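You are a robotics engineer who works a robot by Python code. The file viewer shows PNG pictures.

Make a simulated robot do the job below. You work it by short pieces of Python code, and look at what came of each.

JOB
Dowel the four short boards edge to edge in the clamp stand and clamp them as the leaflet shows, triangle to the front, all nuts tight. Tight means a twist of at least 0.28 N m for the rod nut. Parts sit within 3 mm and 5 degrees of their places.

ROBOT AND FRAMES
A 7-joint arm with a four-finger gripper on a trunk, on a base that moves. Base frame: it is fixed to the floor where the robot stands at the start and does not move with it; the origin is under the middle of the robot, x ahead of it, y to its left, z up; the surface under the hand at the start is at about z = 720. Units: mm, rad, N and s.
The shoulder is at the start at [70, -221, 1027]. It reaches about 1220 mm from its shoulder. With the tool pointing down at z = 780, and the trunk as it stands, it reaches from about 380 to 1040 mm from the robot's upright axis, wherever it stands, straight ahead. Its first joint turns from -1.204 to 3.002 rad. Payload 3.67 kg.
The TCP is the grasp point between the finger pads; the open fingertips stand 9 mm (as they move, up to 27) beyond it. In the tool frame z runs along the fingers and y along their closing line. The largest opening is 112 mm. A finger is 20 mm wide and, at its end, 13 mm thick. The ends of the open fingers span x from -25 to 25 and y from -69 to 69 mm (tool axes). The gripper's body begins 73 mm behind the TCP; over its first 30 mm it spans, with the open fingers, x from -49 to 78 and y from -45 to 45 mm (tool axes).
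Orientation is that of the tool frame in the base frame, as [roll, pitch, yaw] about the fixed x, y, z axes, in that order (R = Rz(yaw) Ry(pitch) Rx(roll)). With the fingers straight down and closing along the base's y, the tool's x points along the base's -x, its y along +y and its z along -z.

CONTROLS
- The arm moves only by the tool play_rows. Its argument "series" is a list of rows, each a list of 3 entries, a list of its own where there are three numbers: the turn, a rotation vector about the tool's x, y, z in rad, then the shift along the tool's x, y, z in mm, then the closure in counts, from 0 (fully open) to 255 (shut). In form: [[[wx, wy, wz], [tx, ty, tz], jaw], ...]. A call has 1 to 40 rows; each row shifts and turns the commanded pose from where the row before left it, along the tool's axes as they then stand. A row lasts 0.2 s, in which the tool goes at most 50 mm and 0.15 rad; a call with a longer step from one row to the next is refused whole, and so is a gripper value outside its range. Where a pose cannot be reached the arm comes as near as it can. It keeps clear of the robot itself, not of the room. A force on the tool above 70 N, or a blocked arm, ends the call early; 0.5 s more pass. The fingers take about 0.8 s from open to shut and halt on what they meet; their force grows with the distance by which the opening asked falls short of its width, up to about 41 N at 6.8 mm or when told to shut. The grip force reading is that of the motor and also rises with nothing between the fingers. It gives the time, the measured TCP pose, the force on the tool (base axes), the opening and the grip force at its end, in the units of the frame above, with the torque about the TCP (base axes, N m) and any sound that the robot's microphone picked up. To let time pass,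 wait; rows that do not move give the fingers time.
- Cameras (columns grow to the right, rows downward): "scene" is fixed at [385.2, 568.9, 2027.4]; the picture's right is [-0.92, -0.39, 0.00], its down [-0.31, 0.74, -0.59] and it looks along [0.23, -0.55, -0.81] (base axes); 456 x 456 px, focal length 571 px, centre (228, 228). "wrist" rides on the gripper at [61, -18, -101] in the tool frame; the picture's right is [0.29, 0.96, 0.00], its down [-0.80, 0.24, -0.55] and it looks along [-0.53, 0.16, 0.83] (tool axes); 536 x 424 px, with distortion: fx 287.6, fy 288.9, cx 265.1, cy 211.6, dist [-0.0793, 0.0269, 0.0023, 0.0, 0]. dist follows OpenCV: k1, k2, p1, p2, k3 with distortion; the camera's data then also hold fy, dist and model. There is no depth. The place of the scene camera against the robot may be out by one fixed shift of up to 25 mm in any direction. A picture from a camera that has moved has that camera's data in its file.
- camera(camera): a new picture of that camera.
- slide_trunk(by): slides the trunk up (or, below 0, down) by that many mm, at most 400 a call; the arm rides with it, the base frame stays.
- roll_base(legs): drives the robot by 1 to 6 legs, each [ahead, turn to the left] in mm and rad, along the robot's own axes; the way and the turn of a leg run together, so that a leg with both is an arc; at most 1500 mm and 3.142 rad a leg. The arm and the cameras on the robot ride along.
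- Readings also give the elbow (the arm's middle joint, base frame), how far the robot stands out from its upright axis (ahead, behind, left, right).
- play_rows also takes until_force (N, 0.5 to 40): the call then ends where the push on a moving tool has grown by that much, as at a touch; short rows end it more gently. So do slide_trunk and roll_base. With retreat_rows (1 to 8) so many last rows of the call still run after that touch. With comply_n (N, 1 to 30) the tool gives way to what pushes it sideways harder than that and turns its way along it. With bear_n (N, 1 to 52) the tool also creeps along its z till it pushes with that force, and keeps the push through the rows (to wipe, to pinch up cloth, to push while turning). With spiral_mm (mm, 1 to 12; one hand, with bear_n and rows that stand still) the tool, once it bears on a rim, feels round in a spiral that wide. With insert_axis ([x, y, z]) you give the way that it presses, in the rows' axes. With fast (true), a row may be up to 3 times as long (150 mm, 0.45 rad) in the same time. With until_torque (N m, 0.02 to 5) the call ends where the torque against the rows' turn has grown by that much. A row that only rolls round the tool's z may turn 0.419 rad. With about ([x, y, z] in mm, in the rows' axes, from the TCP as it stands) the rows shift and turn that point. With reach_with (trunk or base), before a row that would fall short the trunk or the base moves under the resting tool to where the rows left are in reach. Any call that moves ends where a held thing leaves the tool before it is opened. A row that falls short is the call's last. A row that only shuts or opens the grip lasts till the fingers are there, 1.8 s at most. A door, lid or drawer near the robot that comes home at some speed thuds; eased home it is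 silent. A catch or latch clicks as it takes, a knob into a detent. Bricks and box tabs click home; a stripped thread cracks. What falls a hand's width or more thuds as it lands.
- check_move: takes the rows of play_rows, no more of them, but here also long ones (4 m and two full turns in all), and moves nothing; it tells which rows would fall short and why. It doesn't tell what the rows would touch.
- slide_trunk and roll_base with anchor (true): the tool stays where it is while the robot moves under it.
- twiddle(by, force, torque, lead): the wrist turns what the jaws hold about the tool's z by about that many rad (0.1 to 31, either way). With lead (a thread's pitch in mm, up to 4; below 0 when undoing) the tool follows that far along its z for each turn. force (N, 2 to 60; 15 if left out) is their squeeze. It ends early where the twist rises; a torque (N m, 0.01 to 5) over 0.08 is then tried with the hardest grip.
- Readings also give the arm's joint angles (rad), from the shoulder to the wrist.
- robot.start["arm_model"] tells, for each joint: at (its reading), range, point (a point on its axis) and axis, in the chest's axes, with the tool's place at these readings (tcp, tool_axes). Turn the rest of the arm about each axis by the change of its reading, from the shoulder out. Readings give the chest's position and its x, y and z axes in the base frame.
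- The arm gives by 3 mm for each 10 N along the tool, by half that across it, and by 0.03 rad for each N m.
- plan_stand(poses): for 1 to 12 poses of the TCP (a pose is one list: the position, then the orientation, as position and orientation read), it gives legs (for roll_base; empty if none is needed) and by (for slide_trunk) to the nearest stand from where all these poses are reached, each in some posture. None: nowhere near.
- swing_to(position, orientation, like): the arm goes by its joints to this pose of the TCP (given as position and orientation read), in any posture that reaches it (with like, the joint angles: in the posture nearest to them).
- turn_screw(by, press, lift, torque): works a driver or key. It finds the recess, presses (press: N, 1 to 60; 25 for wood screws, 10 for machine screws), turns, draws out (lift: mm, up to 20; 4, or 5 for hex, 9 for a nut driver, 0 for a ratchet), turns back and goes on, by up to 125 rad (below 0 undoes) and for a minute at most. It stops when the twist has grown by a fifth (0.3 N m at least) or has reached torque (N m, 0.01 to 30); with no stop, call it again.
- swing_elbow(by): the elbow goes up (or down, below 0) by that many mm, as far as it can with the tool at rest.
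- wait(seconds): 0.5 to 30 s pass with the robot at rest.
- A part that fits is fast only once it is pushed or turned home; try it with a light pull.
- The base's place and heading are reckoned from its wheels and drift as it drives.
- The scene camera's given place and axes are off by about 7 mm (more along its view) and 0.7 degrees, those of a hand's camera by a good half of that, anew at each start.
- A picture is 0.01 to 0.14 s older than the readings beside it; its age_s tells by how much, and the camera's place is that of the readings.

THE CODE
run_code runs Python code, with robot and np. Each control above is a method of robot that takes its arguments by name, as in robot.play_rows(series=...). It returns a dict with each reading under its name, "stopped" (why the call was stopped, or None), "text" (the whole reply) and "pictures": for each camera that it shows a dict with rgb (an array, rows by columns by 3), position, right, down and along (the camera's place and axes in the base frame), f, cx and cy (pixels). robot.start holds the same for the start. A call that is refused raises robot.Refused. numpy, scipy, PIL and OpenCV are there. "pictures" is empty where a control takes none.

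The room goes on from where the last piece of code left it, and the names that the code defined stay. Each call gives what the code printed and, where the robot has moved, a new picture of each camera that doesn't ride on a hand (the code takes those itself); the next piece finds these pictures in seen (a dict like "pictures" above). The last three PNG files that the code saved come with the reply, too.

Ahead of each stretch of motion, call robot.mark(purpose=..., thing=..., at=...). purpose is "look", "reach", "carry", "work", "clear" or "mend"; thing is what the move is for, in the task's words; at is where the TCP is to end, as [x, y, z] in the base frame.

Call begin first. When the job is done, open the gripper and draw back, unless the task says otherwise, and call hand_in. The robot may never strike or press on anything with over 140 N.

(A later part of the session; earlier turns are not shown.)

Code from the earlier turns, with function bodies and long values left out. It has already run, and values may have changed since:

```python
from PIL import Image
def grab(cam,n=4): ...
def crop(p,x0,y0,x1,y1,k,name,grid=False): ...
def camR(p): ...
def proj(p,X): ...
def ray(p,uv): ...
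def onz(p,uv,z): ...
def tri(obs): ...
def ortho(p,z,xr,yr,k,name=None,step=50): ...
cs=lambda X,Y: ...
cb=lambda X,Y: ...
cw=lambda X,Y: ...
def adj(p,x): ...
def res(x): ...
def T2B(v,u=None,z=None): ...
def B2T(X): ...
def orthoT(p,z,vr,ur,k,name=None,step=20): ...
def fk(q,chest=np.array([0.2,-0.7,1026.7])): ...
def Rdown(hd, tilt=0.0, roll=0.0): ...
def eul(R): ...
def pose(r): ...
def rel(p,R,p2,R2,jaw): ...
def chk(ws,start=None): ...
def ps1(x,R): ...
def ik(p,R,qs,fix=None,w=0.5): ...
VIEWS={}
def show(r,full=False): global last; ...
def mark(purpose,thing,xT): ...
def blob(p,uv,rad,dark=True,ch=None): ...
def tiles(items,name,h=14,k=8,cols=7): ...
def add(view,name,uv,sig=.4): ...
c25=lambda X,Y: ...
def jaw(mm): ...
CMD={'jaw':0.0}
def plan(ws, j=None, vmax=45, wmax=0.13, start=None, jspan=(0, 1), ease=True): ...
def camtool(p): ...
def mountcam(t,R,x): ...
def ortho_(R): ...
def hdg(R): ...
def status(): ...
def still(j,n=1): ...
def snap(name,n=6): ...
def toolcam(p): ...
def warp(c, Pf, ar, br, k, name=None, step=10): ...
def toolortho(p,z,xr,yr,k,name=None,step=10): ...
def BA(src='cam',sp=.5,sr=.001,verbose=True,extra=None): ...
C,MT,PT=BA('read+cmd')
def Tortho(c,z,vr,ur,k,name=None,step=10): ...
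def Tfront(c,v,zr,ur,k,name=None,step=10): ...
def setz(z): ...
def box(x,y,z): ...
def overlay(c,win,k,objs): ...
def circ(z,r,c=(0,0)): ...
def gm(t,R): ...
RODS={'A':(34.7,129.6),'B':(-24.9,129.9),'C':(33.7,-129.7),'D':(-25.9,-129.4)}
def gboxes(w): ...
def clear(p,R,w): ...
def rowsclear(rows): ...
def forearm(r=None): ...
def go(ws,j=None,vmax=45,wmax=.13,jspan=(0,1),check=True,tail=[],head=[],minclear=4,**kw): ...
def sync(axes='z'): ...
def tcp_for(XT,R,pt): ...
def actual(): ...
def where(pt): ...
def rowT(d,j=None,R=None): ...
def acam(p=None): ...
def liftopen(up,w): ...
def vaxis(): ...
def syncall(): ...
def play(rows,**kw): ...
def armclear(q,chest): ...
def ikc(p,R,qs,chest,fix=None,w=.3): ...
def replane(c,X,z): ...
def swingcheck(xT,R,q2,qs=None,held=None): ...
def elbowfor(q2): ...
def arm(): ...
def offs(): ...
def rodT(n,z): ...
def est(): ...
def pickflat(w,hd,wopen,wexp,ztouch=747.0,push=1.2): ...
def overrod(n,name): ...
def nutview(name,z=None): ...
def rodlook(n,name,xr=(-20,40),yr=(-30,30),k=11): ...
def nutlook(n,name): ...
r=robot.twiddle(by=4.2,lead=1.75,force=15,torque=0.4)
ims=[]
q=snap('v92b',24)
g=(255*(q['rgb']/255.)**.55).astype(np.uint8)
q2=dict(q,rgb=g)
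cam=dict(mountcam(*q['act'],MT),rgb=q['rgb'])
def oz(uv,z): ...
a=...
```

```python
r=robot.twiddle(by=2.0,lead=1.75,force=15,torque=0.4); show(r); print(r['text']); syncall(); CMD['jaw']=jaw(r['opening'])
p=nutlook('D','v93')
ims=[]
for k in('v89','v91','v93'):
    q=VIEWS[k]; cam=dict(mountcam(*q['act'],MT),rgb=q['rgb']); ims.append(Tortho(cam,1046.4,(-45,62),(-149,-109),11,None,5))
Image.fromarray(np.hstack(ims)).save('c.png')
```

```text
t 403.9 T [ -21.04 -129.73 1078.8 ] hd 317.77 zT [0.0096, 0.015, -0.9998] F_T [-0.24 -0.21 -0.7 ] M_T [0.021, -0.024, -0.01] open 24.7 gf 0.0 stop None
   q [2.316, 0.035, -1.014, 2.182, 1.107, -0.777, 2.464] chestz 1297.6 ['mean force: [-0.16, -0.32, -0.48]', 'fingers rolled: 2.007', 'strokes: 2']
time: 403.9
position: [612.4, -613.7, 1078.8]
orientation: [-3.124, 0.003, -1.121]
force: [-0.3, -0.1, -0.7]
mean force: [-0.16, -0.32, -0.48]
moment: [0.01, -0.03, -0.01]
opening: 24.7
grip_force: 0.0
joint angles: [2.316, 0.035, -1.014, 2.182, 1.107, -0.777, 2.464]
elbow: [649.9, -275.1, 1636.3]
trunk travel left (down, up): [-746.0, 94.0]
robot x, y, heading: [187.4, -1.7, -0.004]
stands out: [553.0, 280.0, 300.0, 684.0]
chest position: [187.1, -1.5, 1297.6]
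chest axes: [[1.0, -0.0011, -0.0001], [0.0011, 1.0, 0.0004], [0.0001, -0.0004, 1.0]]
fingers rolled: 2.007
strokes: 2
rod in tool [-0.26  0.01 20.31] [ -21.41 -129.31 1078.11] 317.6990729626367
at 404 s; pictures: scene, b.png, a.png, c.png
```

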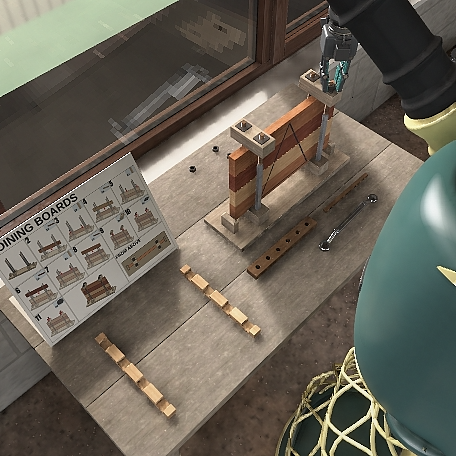

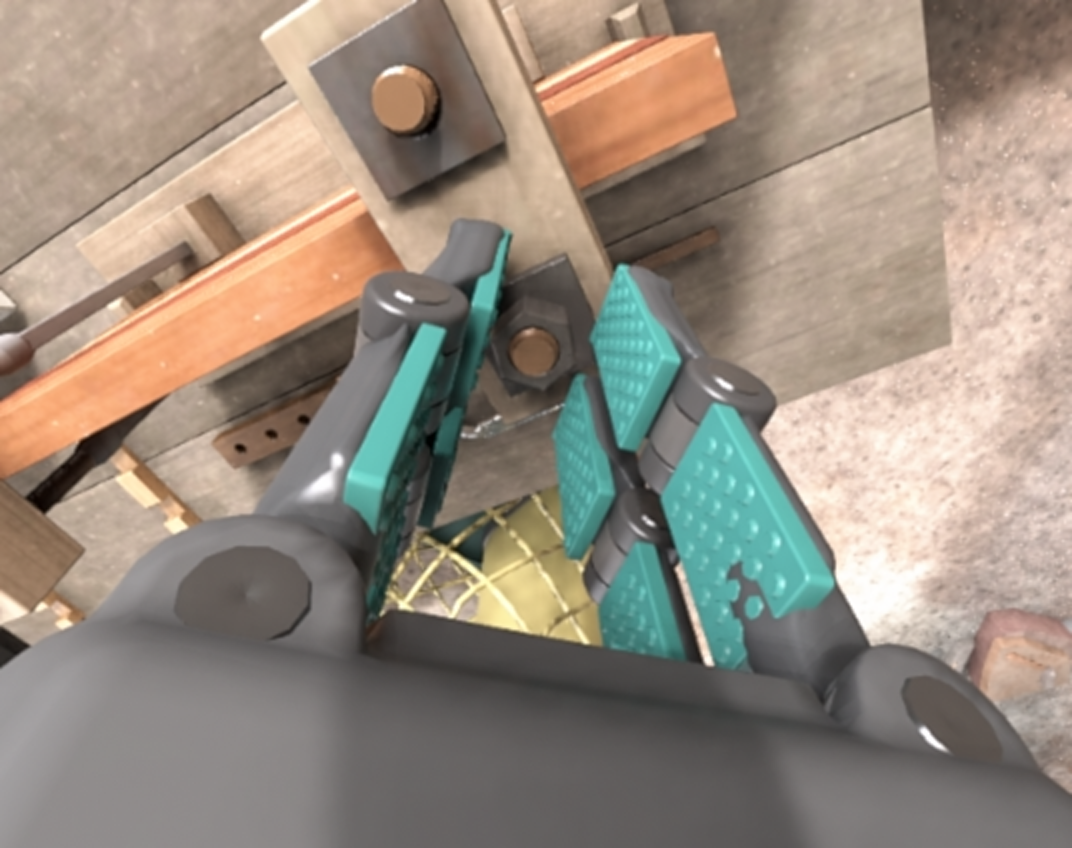

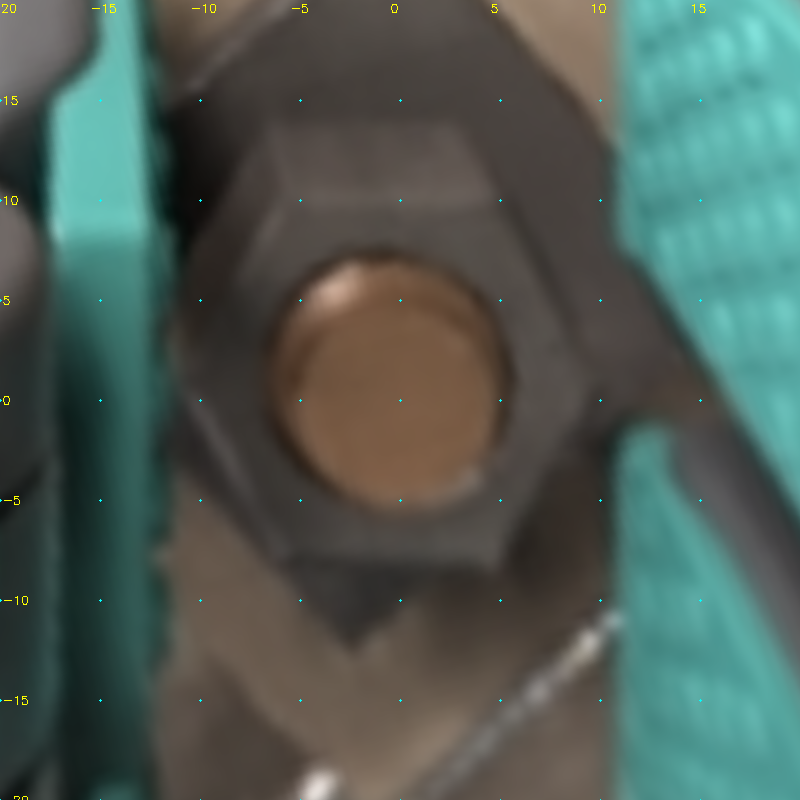

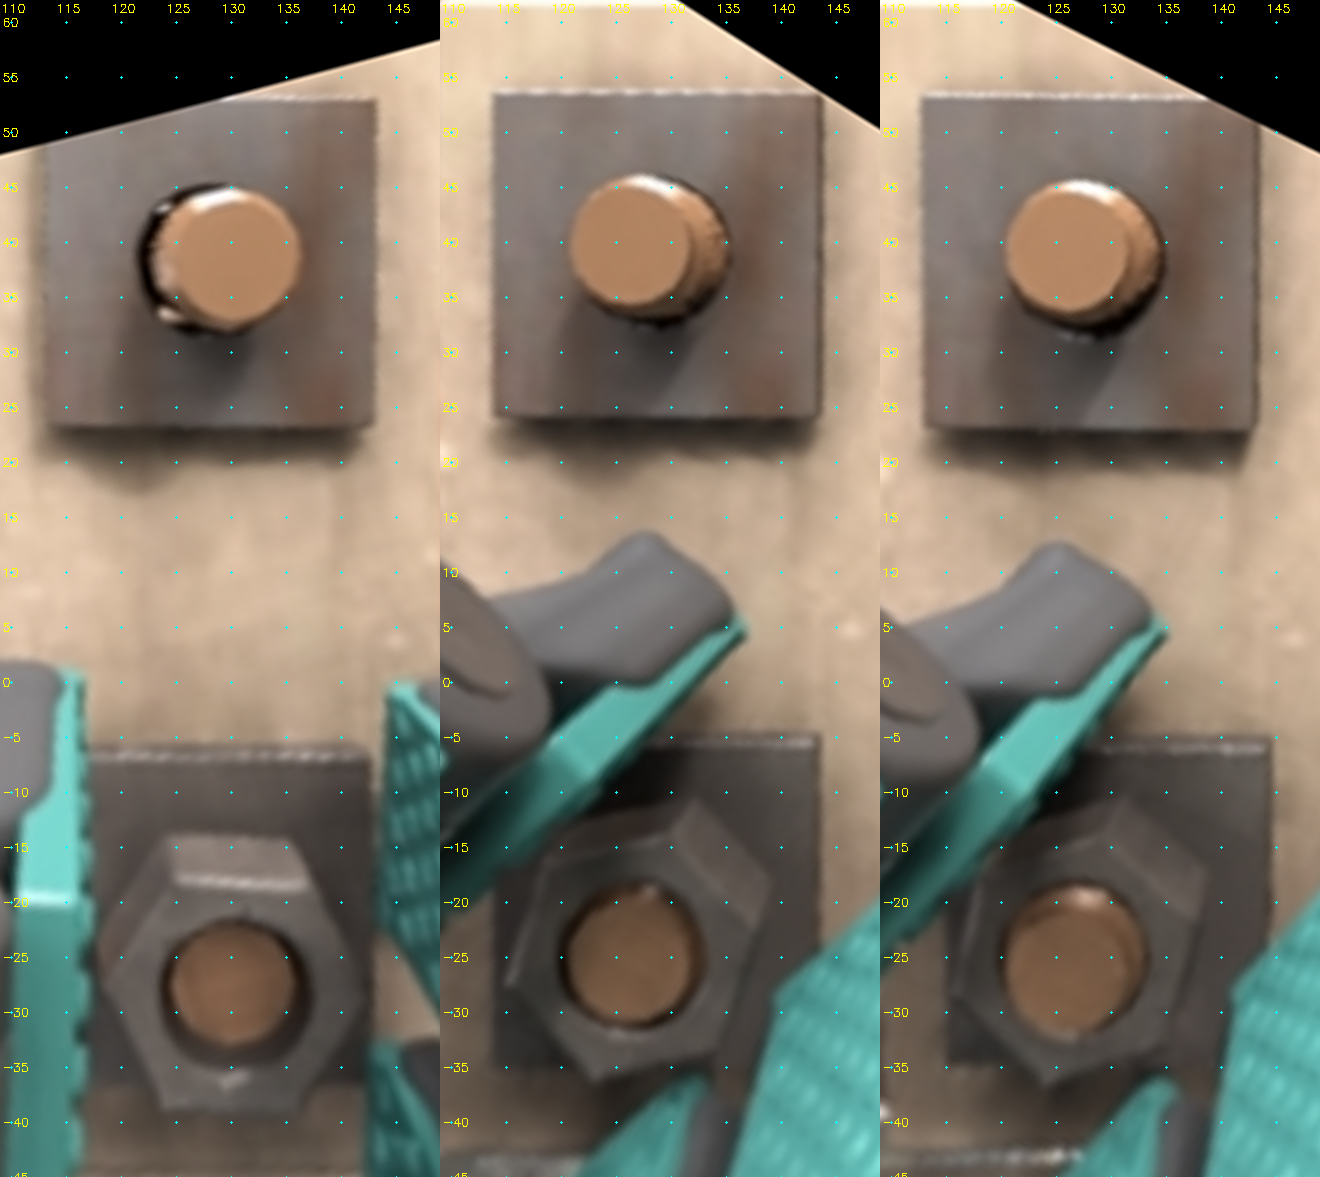

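```python
ims=[];ims2=[]
for k in('v90','v91','v93'):
    q=VIEWS[k]; g=(255*(q['rgb']/255.)**.7).astype(np.uint8); cam=dict(mountcam(*q['act'],MT),rgb=g)
    ims.append(np.vstack([Tortho(cam,1057.8,(30,47),(-138,-120),25,None,5),Tortho(cam,1057.8,(-30,-13),(-138,-120),25,None,5)]))
    ims2.append(Tortho(cam,1046.4,(15,68),(-155,-103),9,None,5))
Image.fromarray(np.hstack(ims)).save('a.png'); Image.fromarray(np.hstack(ims2)).save('b.png')
```

```text
at 404 s; pictures: a.png, b.png
```

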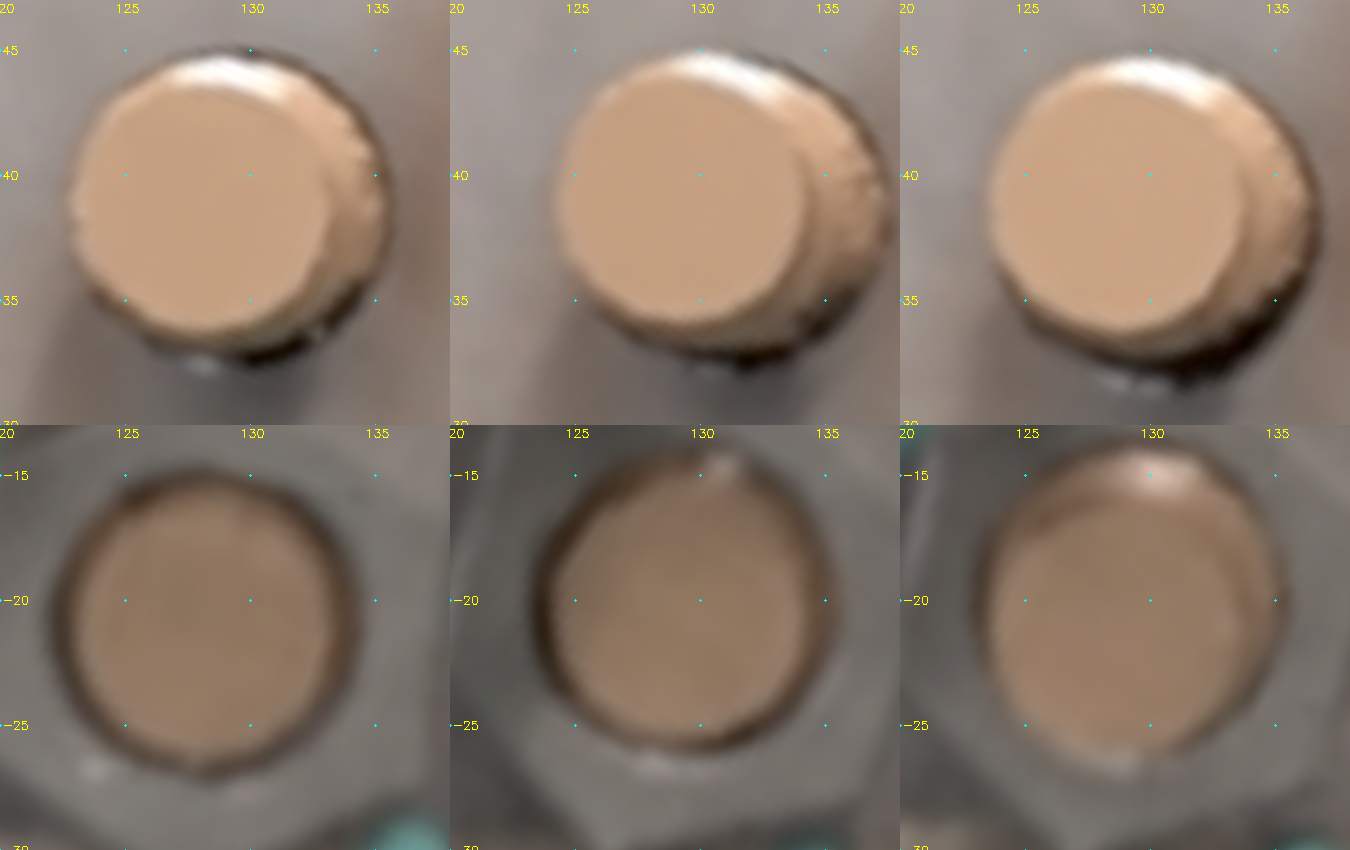

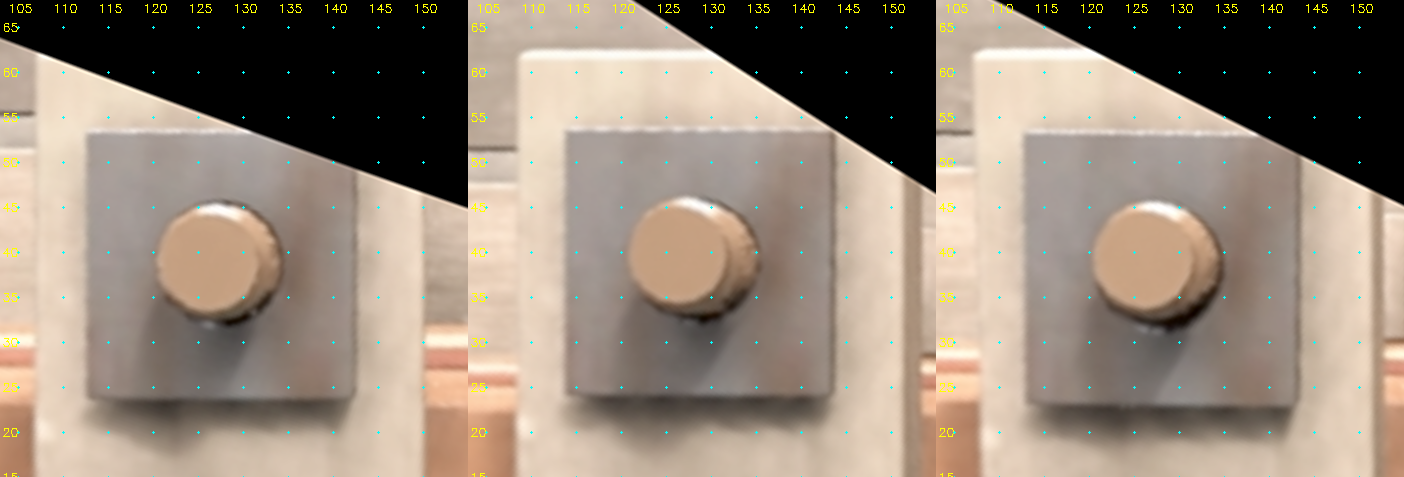

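```python
mark('mend','rod nut',(-21.4,-128.8,1078.5))
R1=Rdown(317.7); r0=rel(CMD['p'],CMD['R'],T2B((-21.3,-128.8,1078.0)),R1,jaw(22))
rows=[r0]+still(jaw(13.2))+[[[0,0,-w],[0,0,-w*1.75/6.283],jaw(13.2)] for w in (.25,.4,.4,.4,.4,.4,.35,.2)]
try: print(robot.check_move(series=rows)['text'])
except Exception as e: print('refused',e); raise
r=play(rows); print(r['moment'],r['force'])
p=nutlook('D','v94')
g=(255*(p['rgb']/255.)**.7).astype(np.uint8); cam=dict(mountcam(*p['act'],MT),rgb=g)
Tortho(cam,1046.4,(-50,68),(-158,-100),9,'c.png',5);
```

```text
every row is in reach
t 406.2 T [ -20.65 -129.35 1079.  ] hd 118.49 zT [-0.0068, 0.0008, -1.0] F_T [-0.88  0.83 -0.4 ] M_T [0.007, -0.019, -0.01] open 16.0 gf 15.2 stop None
   q [2.73, 0.368, -0.761, 2.178, 0.084, -0.428, 0.553] chestz 1297.1 ["joints allow a turn about the tool's z of: [3.491, -4.189]"]
   cmd [ -21.3  -128.8  1078.78] 118.13 | cam,read,fk minus cmd: [[0.5, 0.5, -1.8], [0.7, -0.6, 0.2], [0.3, 0.6, -0.6]] mrad [[1.3, 5.7, 2.4], [0.9, 6.8, 6.3], [1.3, 7.4, 5.0]]
[0.0, -0.02, -0.01] [-0.5, 1.1, -0.4]
rod in tool [ 0.13 -0.2  20.46] [ -21.03 -128.84 1078.26] 118.38882000716218
at 406 s; pictures: scene, b.png, a.png, c.png
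```

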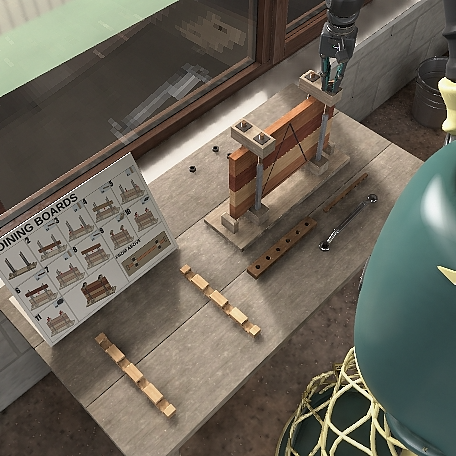

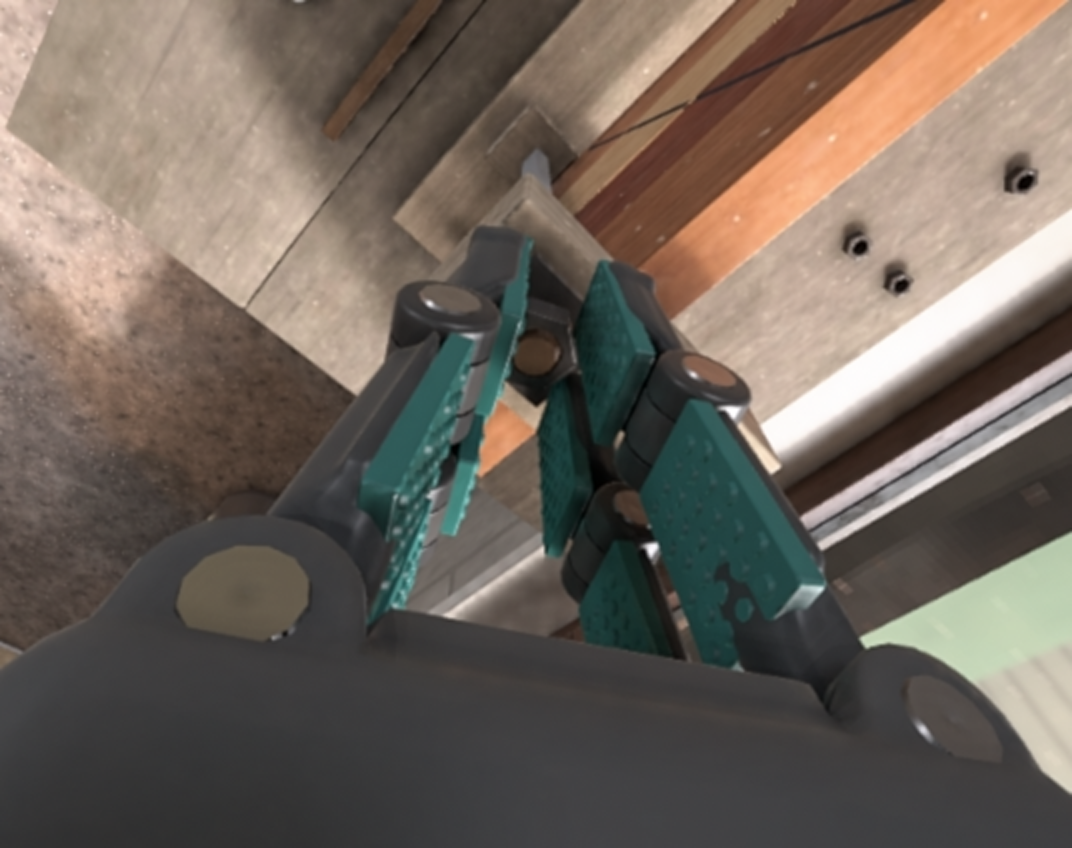

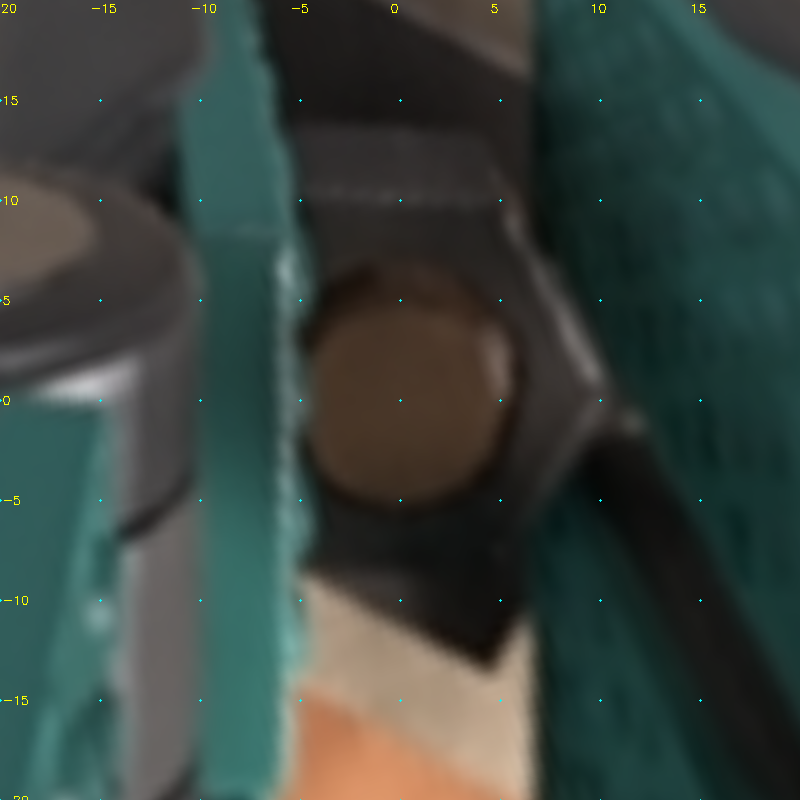

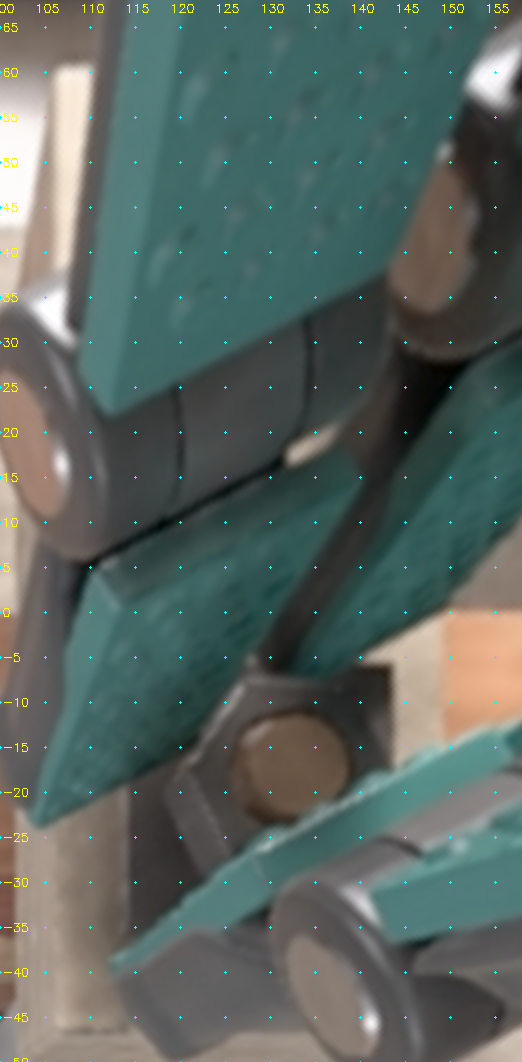

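```python
mark('clear','rod nut',(-21,-129,1102))
t=B2T(CMD['p']); Rn=CMD['R']
play([[[0,0,0],[0,0,0],jaw(28)]])
W=np.array([209.8,5.8]); RW=Rdown(163)
mark('reach','rod nut',(W[0],W[1],751))
r=go([((t[0],t[1],1100),Rn),((t[0]+35,t[1]+25,1108),Rdown(126)),((150,-20,1085),Rdown(148)),((W[0],W[1],960),Rdown(161)),((W[0],W[1],815),RW)],j=jaw(32),jspan=(.3,1),vmax=44,wmax=.14,minclear=-99)
print(arm(),where((0,0,0)))
p=snap('v95'); m,R=actual(); zt=(R.T@(T2B((W[0],W[1],730))-m)); print(zt)
toolortho(p,zt[2],(-20,20),(-20,20),18,'b.png',5);
```

```text
t 406.7 T [ -21.72 -129.36 1080.7 ] hd 118.26 zT [-0.0041, 0.0001, -1.0] F_T [-0.47  0.89 -0.3 ] M_T [-0.022, 0.002, -0.01] open 27.6 gf 0.1 stop None
   q [2.731, 0.367, -0.763, 2.18, 0.086, -0.424, 0.555] chestz 1297.2 ['mean force: [-0.21, 0.5, -0.85]', "joints allow a turn about the tool's z of: [3.491, -4.189]"]
   cmd [ -21.3  -128.8  1078.78] 118.13 | cam,read,fk minus cmd: [[-0.3, 0.4, -1.8], [-0.4, -0.6, 1.9], [-0.2, -0.1, -0.2]] mrad [[-1.1, 3.4, 0.6], [0.1, 4.1, 2.3], [-0.8, 4.5, -0.6]]
rows 13 rod clearance (-5.0, 'tip', 0)
t 409.7 T [210.15   5.74 812.2 ] hd 162.83 zT [-0.0024, -0.0009, -1.0] F_T [-0.11  0.28  0.1 ] M_T [-0.006, -0.013, -0.01] open 31.2 gf 0.0 stop None
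   q [2.019, 0.492, -0.19, 1.566, -0.087, -0.401, 0.237] chestz 1297.7 ["joints allow a turn about the tool's z of: [3.665, -4.014]"]
   cmd [209.8   5.8 815. ] 163.0 | cam,read,fk minus cmd: [[0.7, 0.2, -3.2], [0.4, -0.1, -2.8], [-1.7, 0.3, -2.6]] mrad [[-2.2, 3.4, -5.1], [-0.9, 2.4, -2.9], [-2.1, 3.5, -1.1]]
   forearm clearance 134.5
120.0 [209.38   5.77 812.25]
[-0.59  0.36 82.25]
at 410 s; pictures: scene, b.png
```

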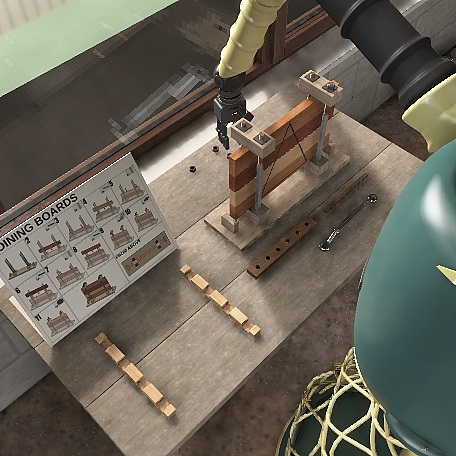

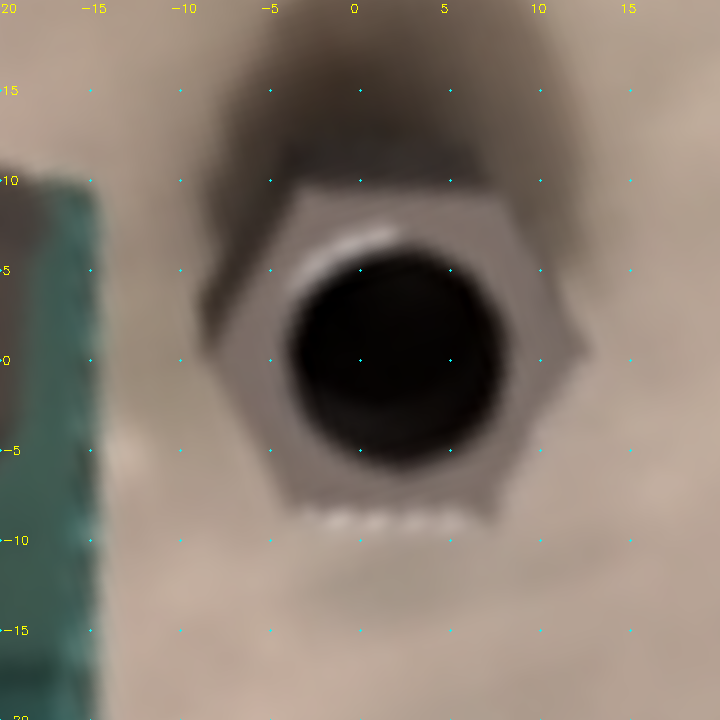

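```python
def picknut(W,RW,name,zt=751.3):
    o=offs()*.6
    r=go([((W[0]+o[0],W[1]+o[1],768),RW),((W[0]+o[0],W[1]+o[1],zt+o[2]),RW)],j=jaw(30),vmax=18)
    m,R=actual(); e=R.T@(T2B((W[0],W[1],730))-m); print('nut in tool',e,'arm',arm())
    if np.hypot(e[0],e[1])>3.2 or not 18.8<e[2]<23.8: return nutview(name)
    r=play([[[0,0,0],[e[0]*.5,e[1]*.5,(e[2]-21.3)*.5],jaw(23)]]+still(255))
    return nutview(name)
W=where((0.2,2.1,82.25))[:2]; print(W)
p=picknut(W,RW,'v96')
```

```text
[209.56   7.7 ]
rows 5 rod clearance (118.4, 'cam', 3)
t 411.2 T [207.88   7.09 752.3 ] hd 162.95 zT [-0.0058, -0.002, -1.0] F_T [ 0.11  0.26 -0.4 ] M_T [-0.028, -0.011, -0.02] open 29.9 gf 0.0 stop None
   q [1.899, 0.506, -0.138, 1.494, -0.075, -0.368, 0.23] chestz 1297.6 ["joints allow a turn about the tool's z of: [3.665, -4.014]"]
   cmd [209.81   7.71 752.95] 163.0 | cam,read,fk minus cmd: [[-0.8, 0.7, -1.3], [-1.9, -0.6, -0.7], [-1.9, -0.3, -1.3]] mrad [[-0.8, 6.9, -6.2], [-2.0, 5.8, -0.9], [-1.5, 5.0, -2.7]]
   forearm clearance 113.4
nut in tool [-1.56  0.78 22.04] arm 101.3
t 412.4 T [210.89   6.58 750.1 ] hd 162.78 zT [-0.0069, 0.0015, -1.0] F_T [-0.5  -0.09 -0.6 ] M_T [0.021, -0.024, 0.01] open 15.8 gf 40.9 stop None
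   q [1.897, 0.508, -0.136, 1.491, -0.075, -0.372, 0.23] chestz 1297.6 ["joints allow a turn about the tool's z of: [3.665, -4.014]"]
   cmd [210.67   7.86 752.58] 163.0 | cam,read,fk minus cmd: [[-1.4, -0.6, -2.1], [0.2, -1.3, -2.5], [-2.9, -0.5, -1.6]] mrad [[-1.5, 7.9, -5.1], [1.5, 6.9, -3.9], [0.1, 7.8, -4.0]]
nut top in tool [-0.22  0.93 20.09]
at 412 s; pictures: scene, b.png
```

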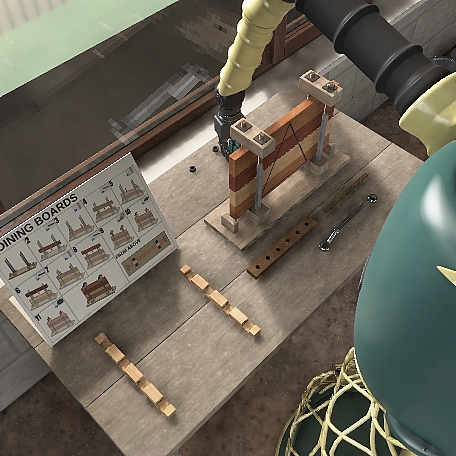

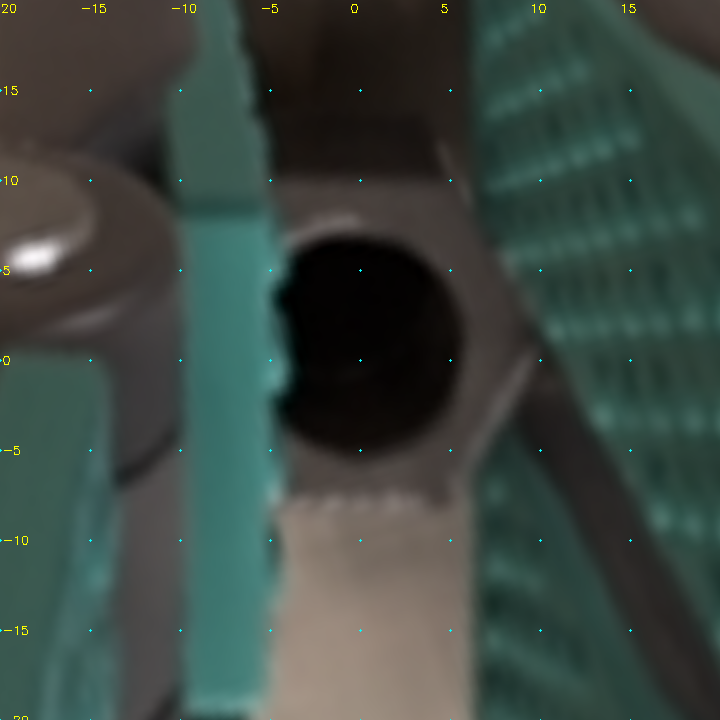

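```python
NB=(0.1,-0.2,31.8); RODS['C']=np.array([38.6,-128.9]); RS=Rdown(285)
tC=tcp_for(rodT('C',1057.8+7),RS,NB)
mark('carry','rod nut',tcp_for(rodT('C',1055),RS,NB))
t=B2T(CMD['p'])
r=go([((t[0],t[1],800),RW),((t[0]-8,t[1]-8,960),Rdown(190)),((150,-40,1095),Rdown(232)),((tC[0]+28,tC[1]+22,1112),Rdown(270)),((tC[0]+3,tC[1]+2,1108),Rdown(283)),(tC,RS)],vmax=42,wmax=.145,minclear=-99)
def holelook(n,name):
    m,R=actual(); rt=R.T@(T2B(rodT(n,1057.8))-m); print('rod in tool',rt)
    p=snap(name,10); p['rt']=rt; p['act']=(m,R); q=dict(p,rgb=(255*(p['rgb']/255.)**.6).astype(np.uint8))
    a=toolortho(q,rt[2],(-15,15),(-15,15),22,None,5); b=toolortho(q,NB[2],(-15,15),(-15,15),22,None,5); Image.fromarray(np.hstack([a,b])).save('a.png')
    Tortho(dict(mountcam(m,R,MT),rgb=p['rgb']),1046.4,(RODS[n][0]-45,RODS[n][0]+45),(RODS[n][1]-35,RODS[n][1]+35),9,'b.png',5); return p
p=holelook('C','v97')
```

```text
rows 18 rod clearance (5.6, 'tip', 17)
t 416.5 T [  37.7  -130.69 1097.4 ] hd 285.23 zT [-0.0025, -0.0007, -1.0] F_T [-0.33 -0.24  0.1 ] M_T [-0.015, 0.037, 0.02] open 15.8 gf 40.9 stop None
   q [2.925, 0.637, -0.592, 2.047, -0.661, -0.637, -1.667] chestz 1298.0 ["joints allow a turn about the tool's z of: [6.283, -1.396]"]
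   cmd [  38.38 -128.86 1096.6 ] 285.0 | cam,read,fk minus cmd: [[1.0, -2.0, -1.6], [-0.7, -1.8, 0.8], [-1.9, -2.0, -0.4]] mrad [[-1.0, 3.5, 1.3], [-0.7, 2.5, 4.0], [-1.4, 4.3, 3.8]]
   forearm clearance 212.9
rod in tool [-1.73 -1.65 38.61]
at 416 s; pictures: scene, a.png, b.png
```

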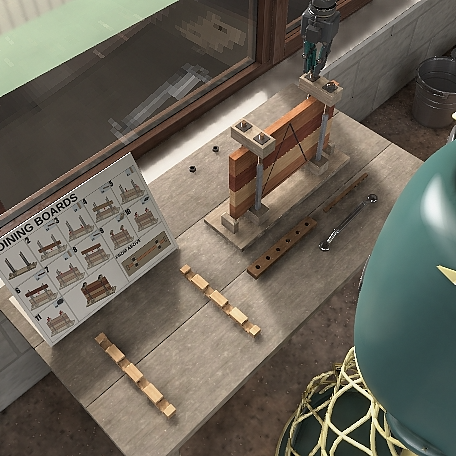

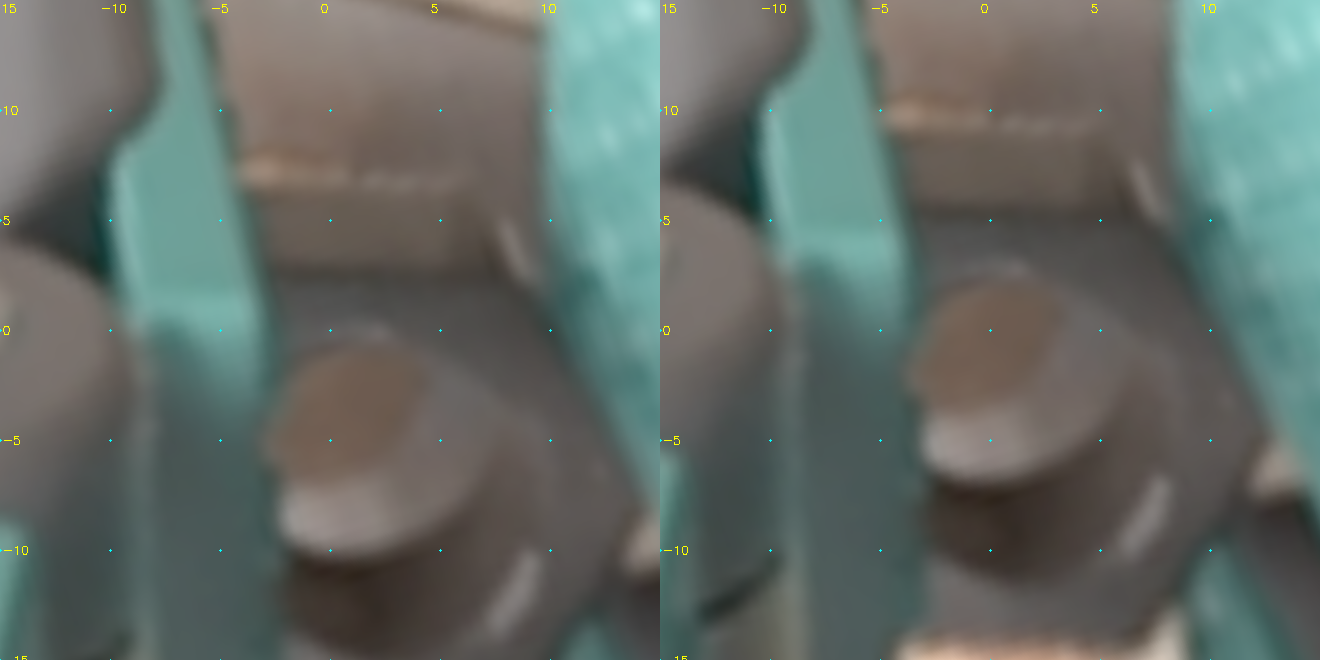

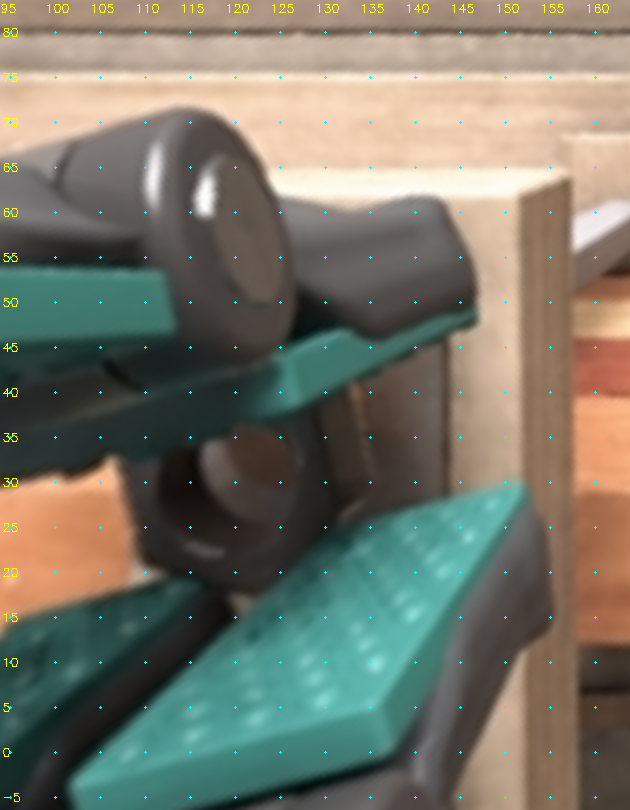

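```python
r=play([[[0,0,0],[-1.6,-1.0,3],255]])
p=holelook('C','v98')
```

```text
t 417.0 T [  39.57 -127.03 1093.6 ] hd 285.23 zT [-0.002, -0.0026, -1.0] F_T [-0.72 -0.08 -1.  ] M_T [-0.041, -0.006, -0.03] open 15.8 gf 40.4 stop None
   q [2.908, 0.621, -0.592, 2.049, -0.632, -0.621, -1.686] chestz 1297.4 ["joints allow a turn about the tool's z of: [6.283, -1.396]"]
   cmd [  38.93 -127.05 1093.6 ] 285.0 | cam,read,fk minus cmd: [[2.6, 0.5, -1.1], [0.6, 0.0, 0.0], [-0.6, -0.0, 0.9]] mrad [[-2.7, 1.7, -0.1], [-2.6, 2.0, 4.0], [-2.8, 3.2, 3.7]]
rod in tool [ 1.46  1.29 35.88]
at 417 s; pictures: scene, a.png, b.png
```

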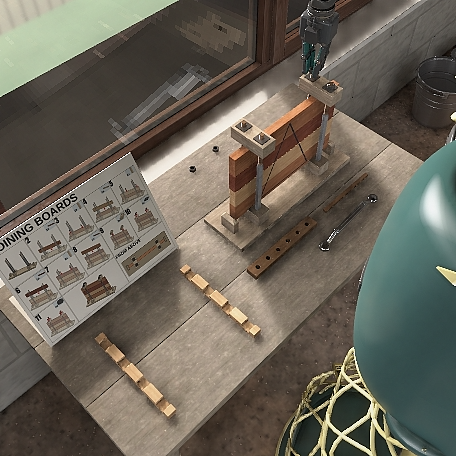

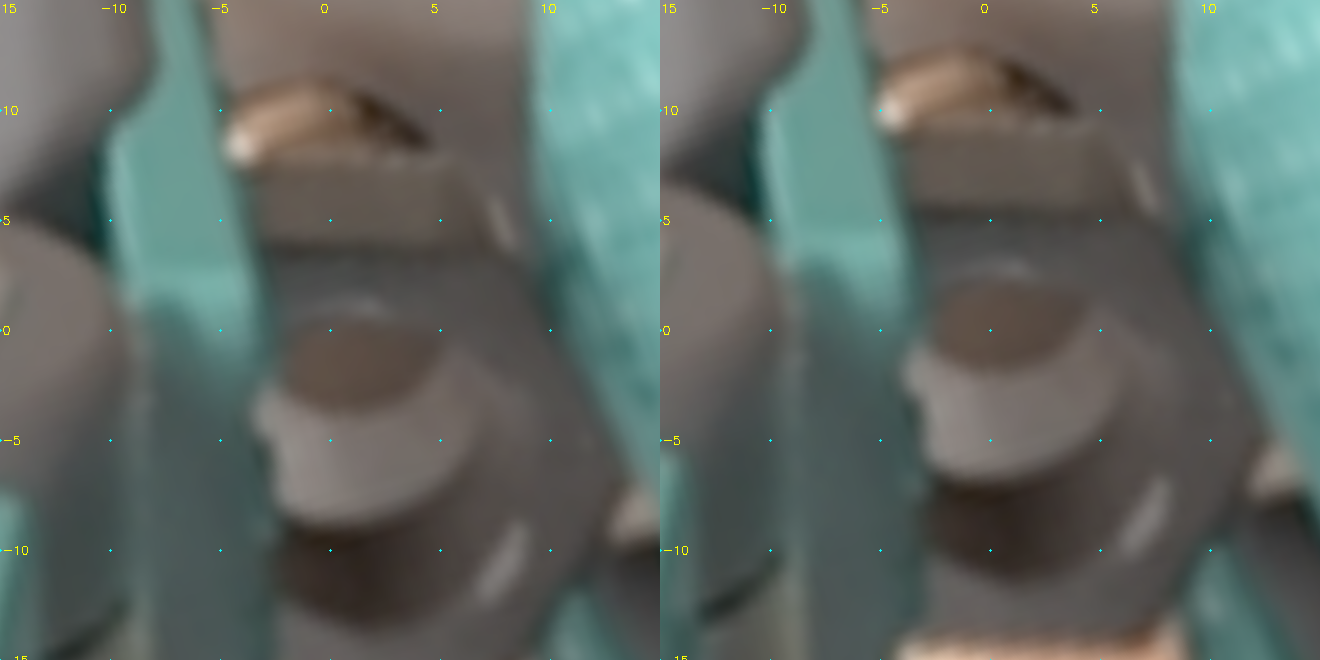

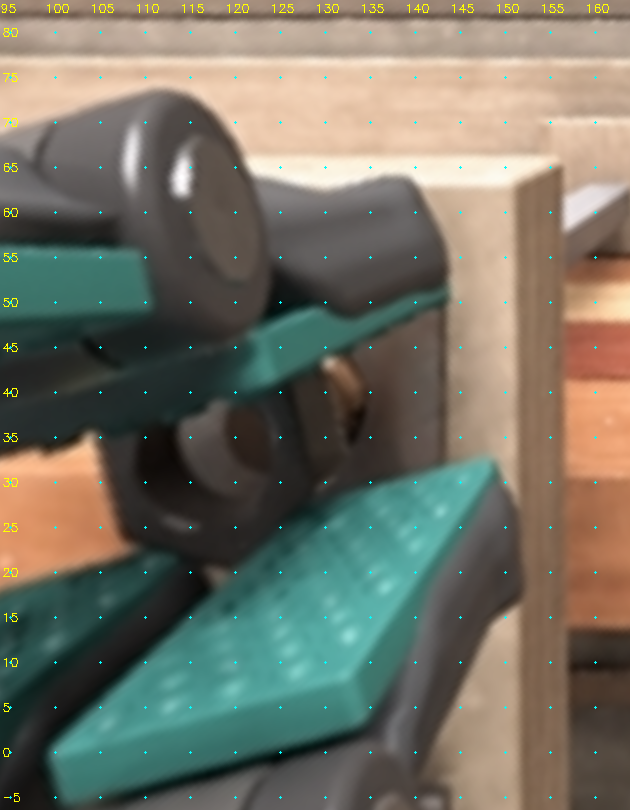

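```python
r=play([[[0,0,0],[0.7,0.4,1.5],255]]+[rowT((0,0,-1.5))]*8,until_force=5)
sync(); p=holelook('C','v99'); print(r['force'],r['moment'])
```

```text
t 418.8 T [  39.4  -127.96 1085.9 ] hd 285.23 zT [-0.0003, -0.0011, -1.0] F_T [ 0.37 -0.93 -1.  ] M_T [-0.033, -0.024, -0.04] open 15.8 gf 41.2 stop stopped in row 7: the force on the tool changed by as much as was asked; the commanded pose now lies on the row's line, as far along as the tool got
   q [2.873, 0.599, -0.604, 2.049, -0.571, -0.585, -1.738] chestz 1296.1 ["joints allow a turn about the tool's z of: [6.283, -1.396]", "stopped in row 7: the force on the tool changed by as much as was asked; the commanded pose now lies on the row's line, as far along as the tool got"]
   cmd [  38.73 -127.83 1080.1 ] 285.0 | cam,read,fk minus cmd: [[1.6, -0.2, 6.1], [0.7, -0.1, 5.8], [-0.8, -1.4, 5.5]] mrad [[-1.4, 2.2, 2.2], [-1.1, 0.3, 4.0], [-1.1, 1.5, 1.6]]
   synced [  38.73 -127.83 1086.03]
rod in tool [ 0.26  0.46 28.22]
[0.0, -1.0, -1.0] [-0.04, -0.01, -0.04]
at 419 s; pictures: scene, a.png, b.png
```

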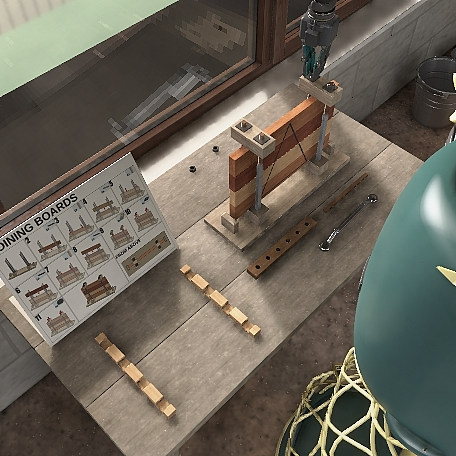

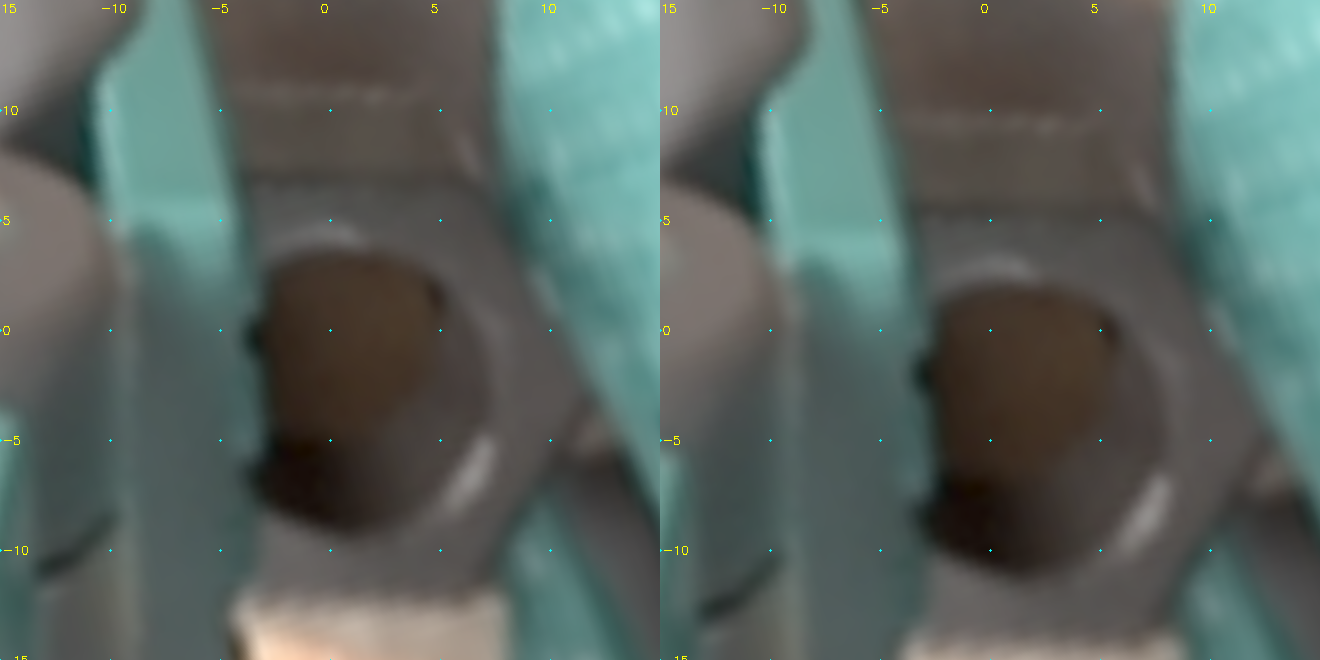

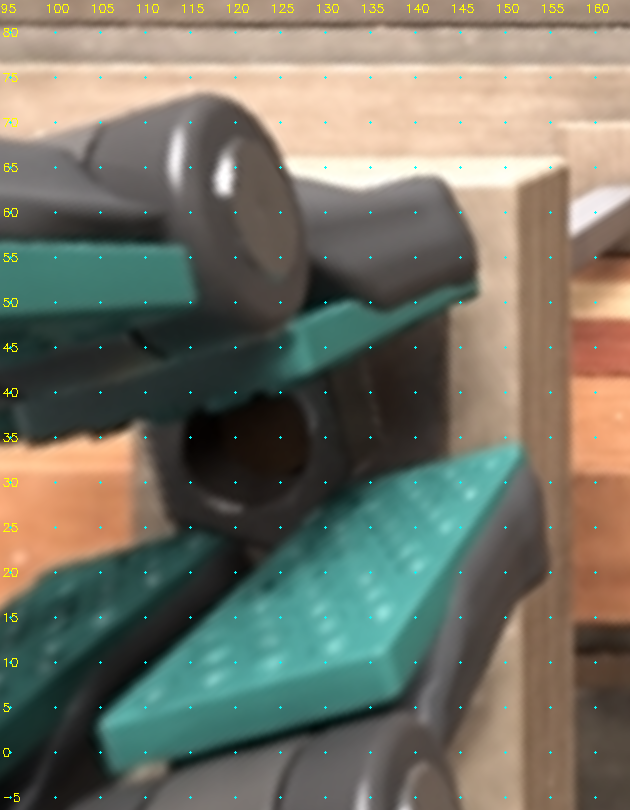

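```python
def rollrows(a,j,lead=0.0,wmax=.41):
    n=int(np.ceil(abs(a)/wmax+.9)); w=np.r_[.55,np.ones(n-2),.55] if n>2 else np.ones(n); w=w/w.sum()*a
    return [[[0,0,float(x)],[0,0,float(x*lead/(2*np.pi))],j] for x in w]
JG=jaw(12.8); JO=jaw(27.5); ST=np.radians(300); TURNED={}
mark('work','rod nut',tcp_for(rodT('C',1046.4),RS,NB))
rows=rollrows(ST,255,1.75); rows[0][1][2]+=0.8
r=play(rows,until_torque=0.15); print(r['force'],r['moment']); TURNED['C']=ST
p=nutlook('C','v100')
```

```text
t 422.2 T [  39.72 -129.01 1086.2 ] hd 344.64 zT [-0.0043, -0.0005, -1.0] F_T [ 0.06 -2.02  0.8 ] M_T [-0.007, 0.019, 0.02] open 15.8 gf 41.3 stop None
   q [2.126, -0.056, -1.119, 2.047, 1.19, -0.993, 2.046] chestz 1297.0 ["joints allow a turn about the tool's z of: [1.047, -6.283]"]
   cmd [  38.73 -127.83 1083.78] 345.0 | cam,read,fk minus cmd: [[1.8, -0.2, 0.9], [1.0, -1.2, 2.4], [0.7, -1.3, 1.4]] mrad [[1.4, 2.4, -6.6], [-0.5, 4.3, -6.2], [1.4, 1.6, -5.2]]
[-0.7, -1.9, 0.8] [0.0, 0.02, 0.02]
rod in tool [-0.91  0.29 27.74] [  39.63 -128.88 1085.54] 344.6561043156491
at 422 s; pictures: scene, b.png, a.png
```

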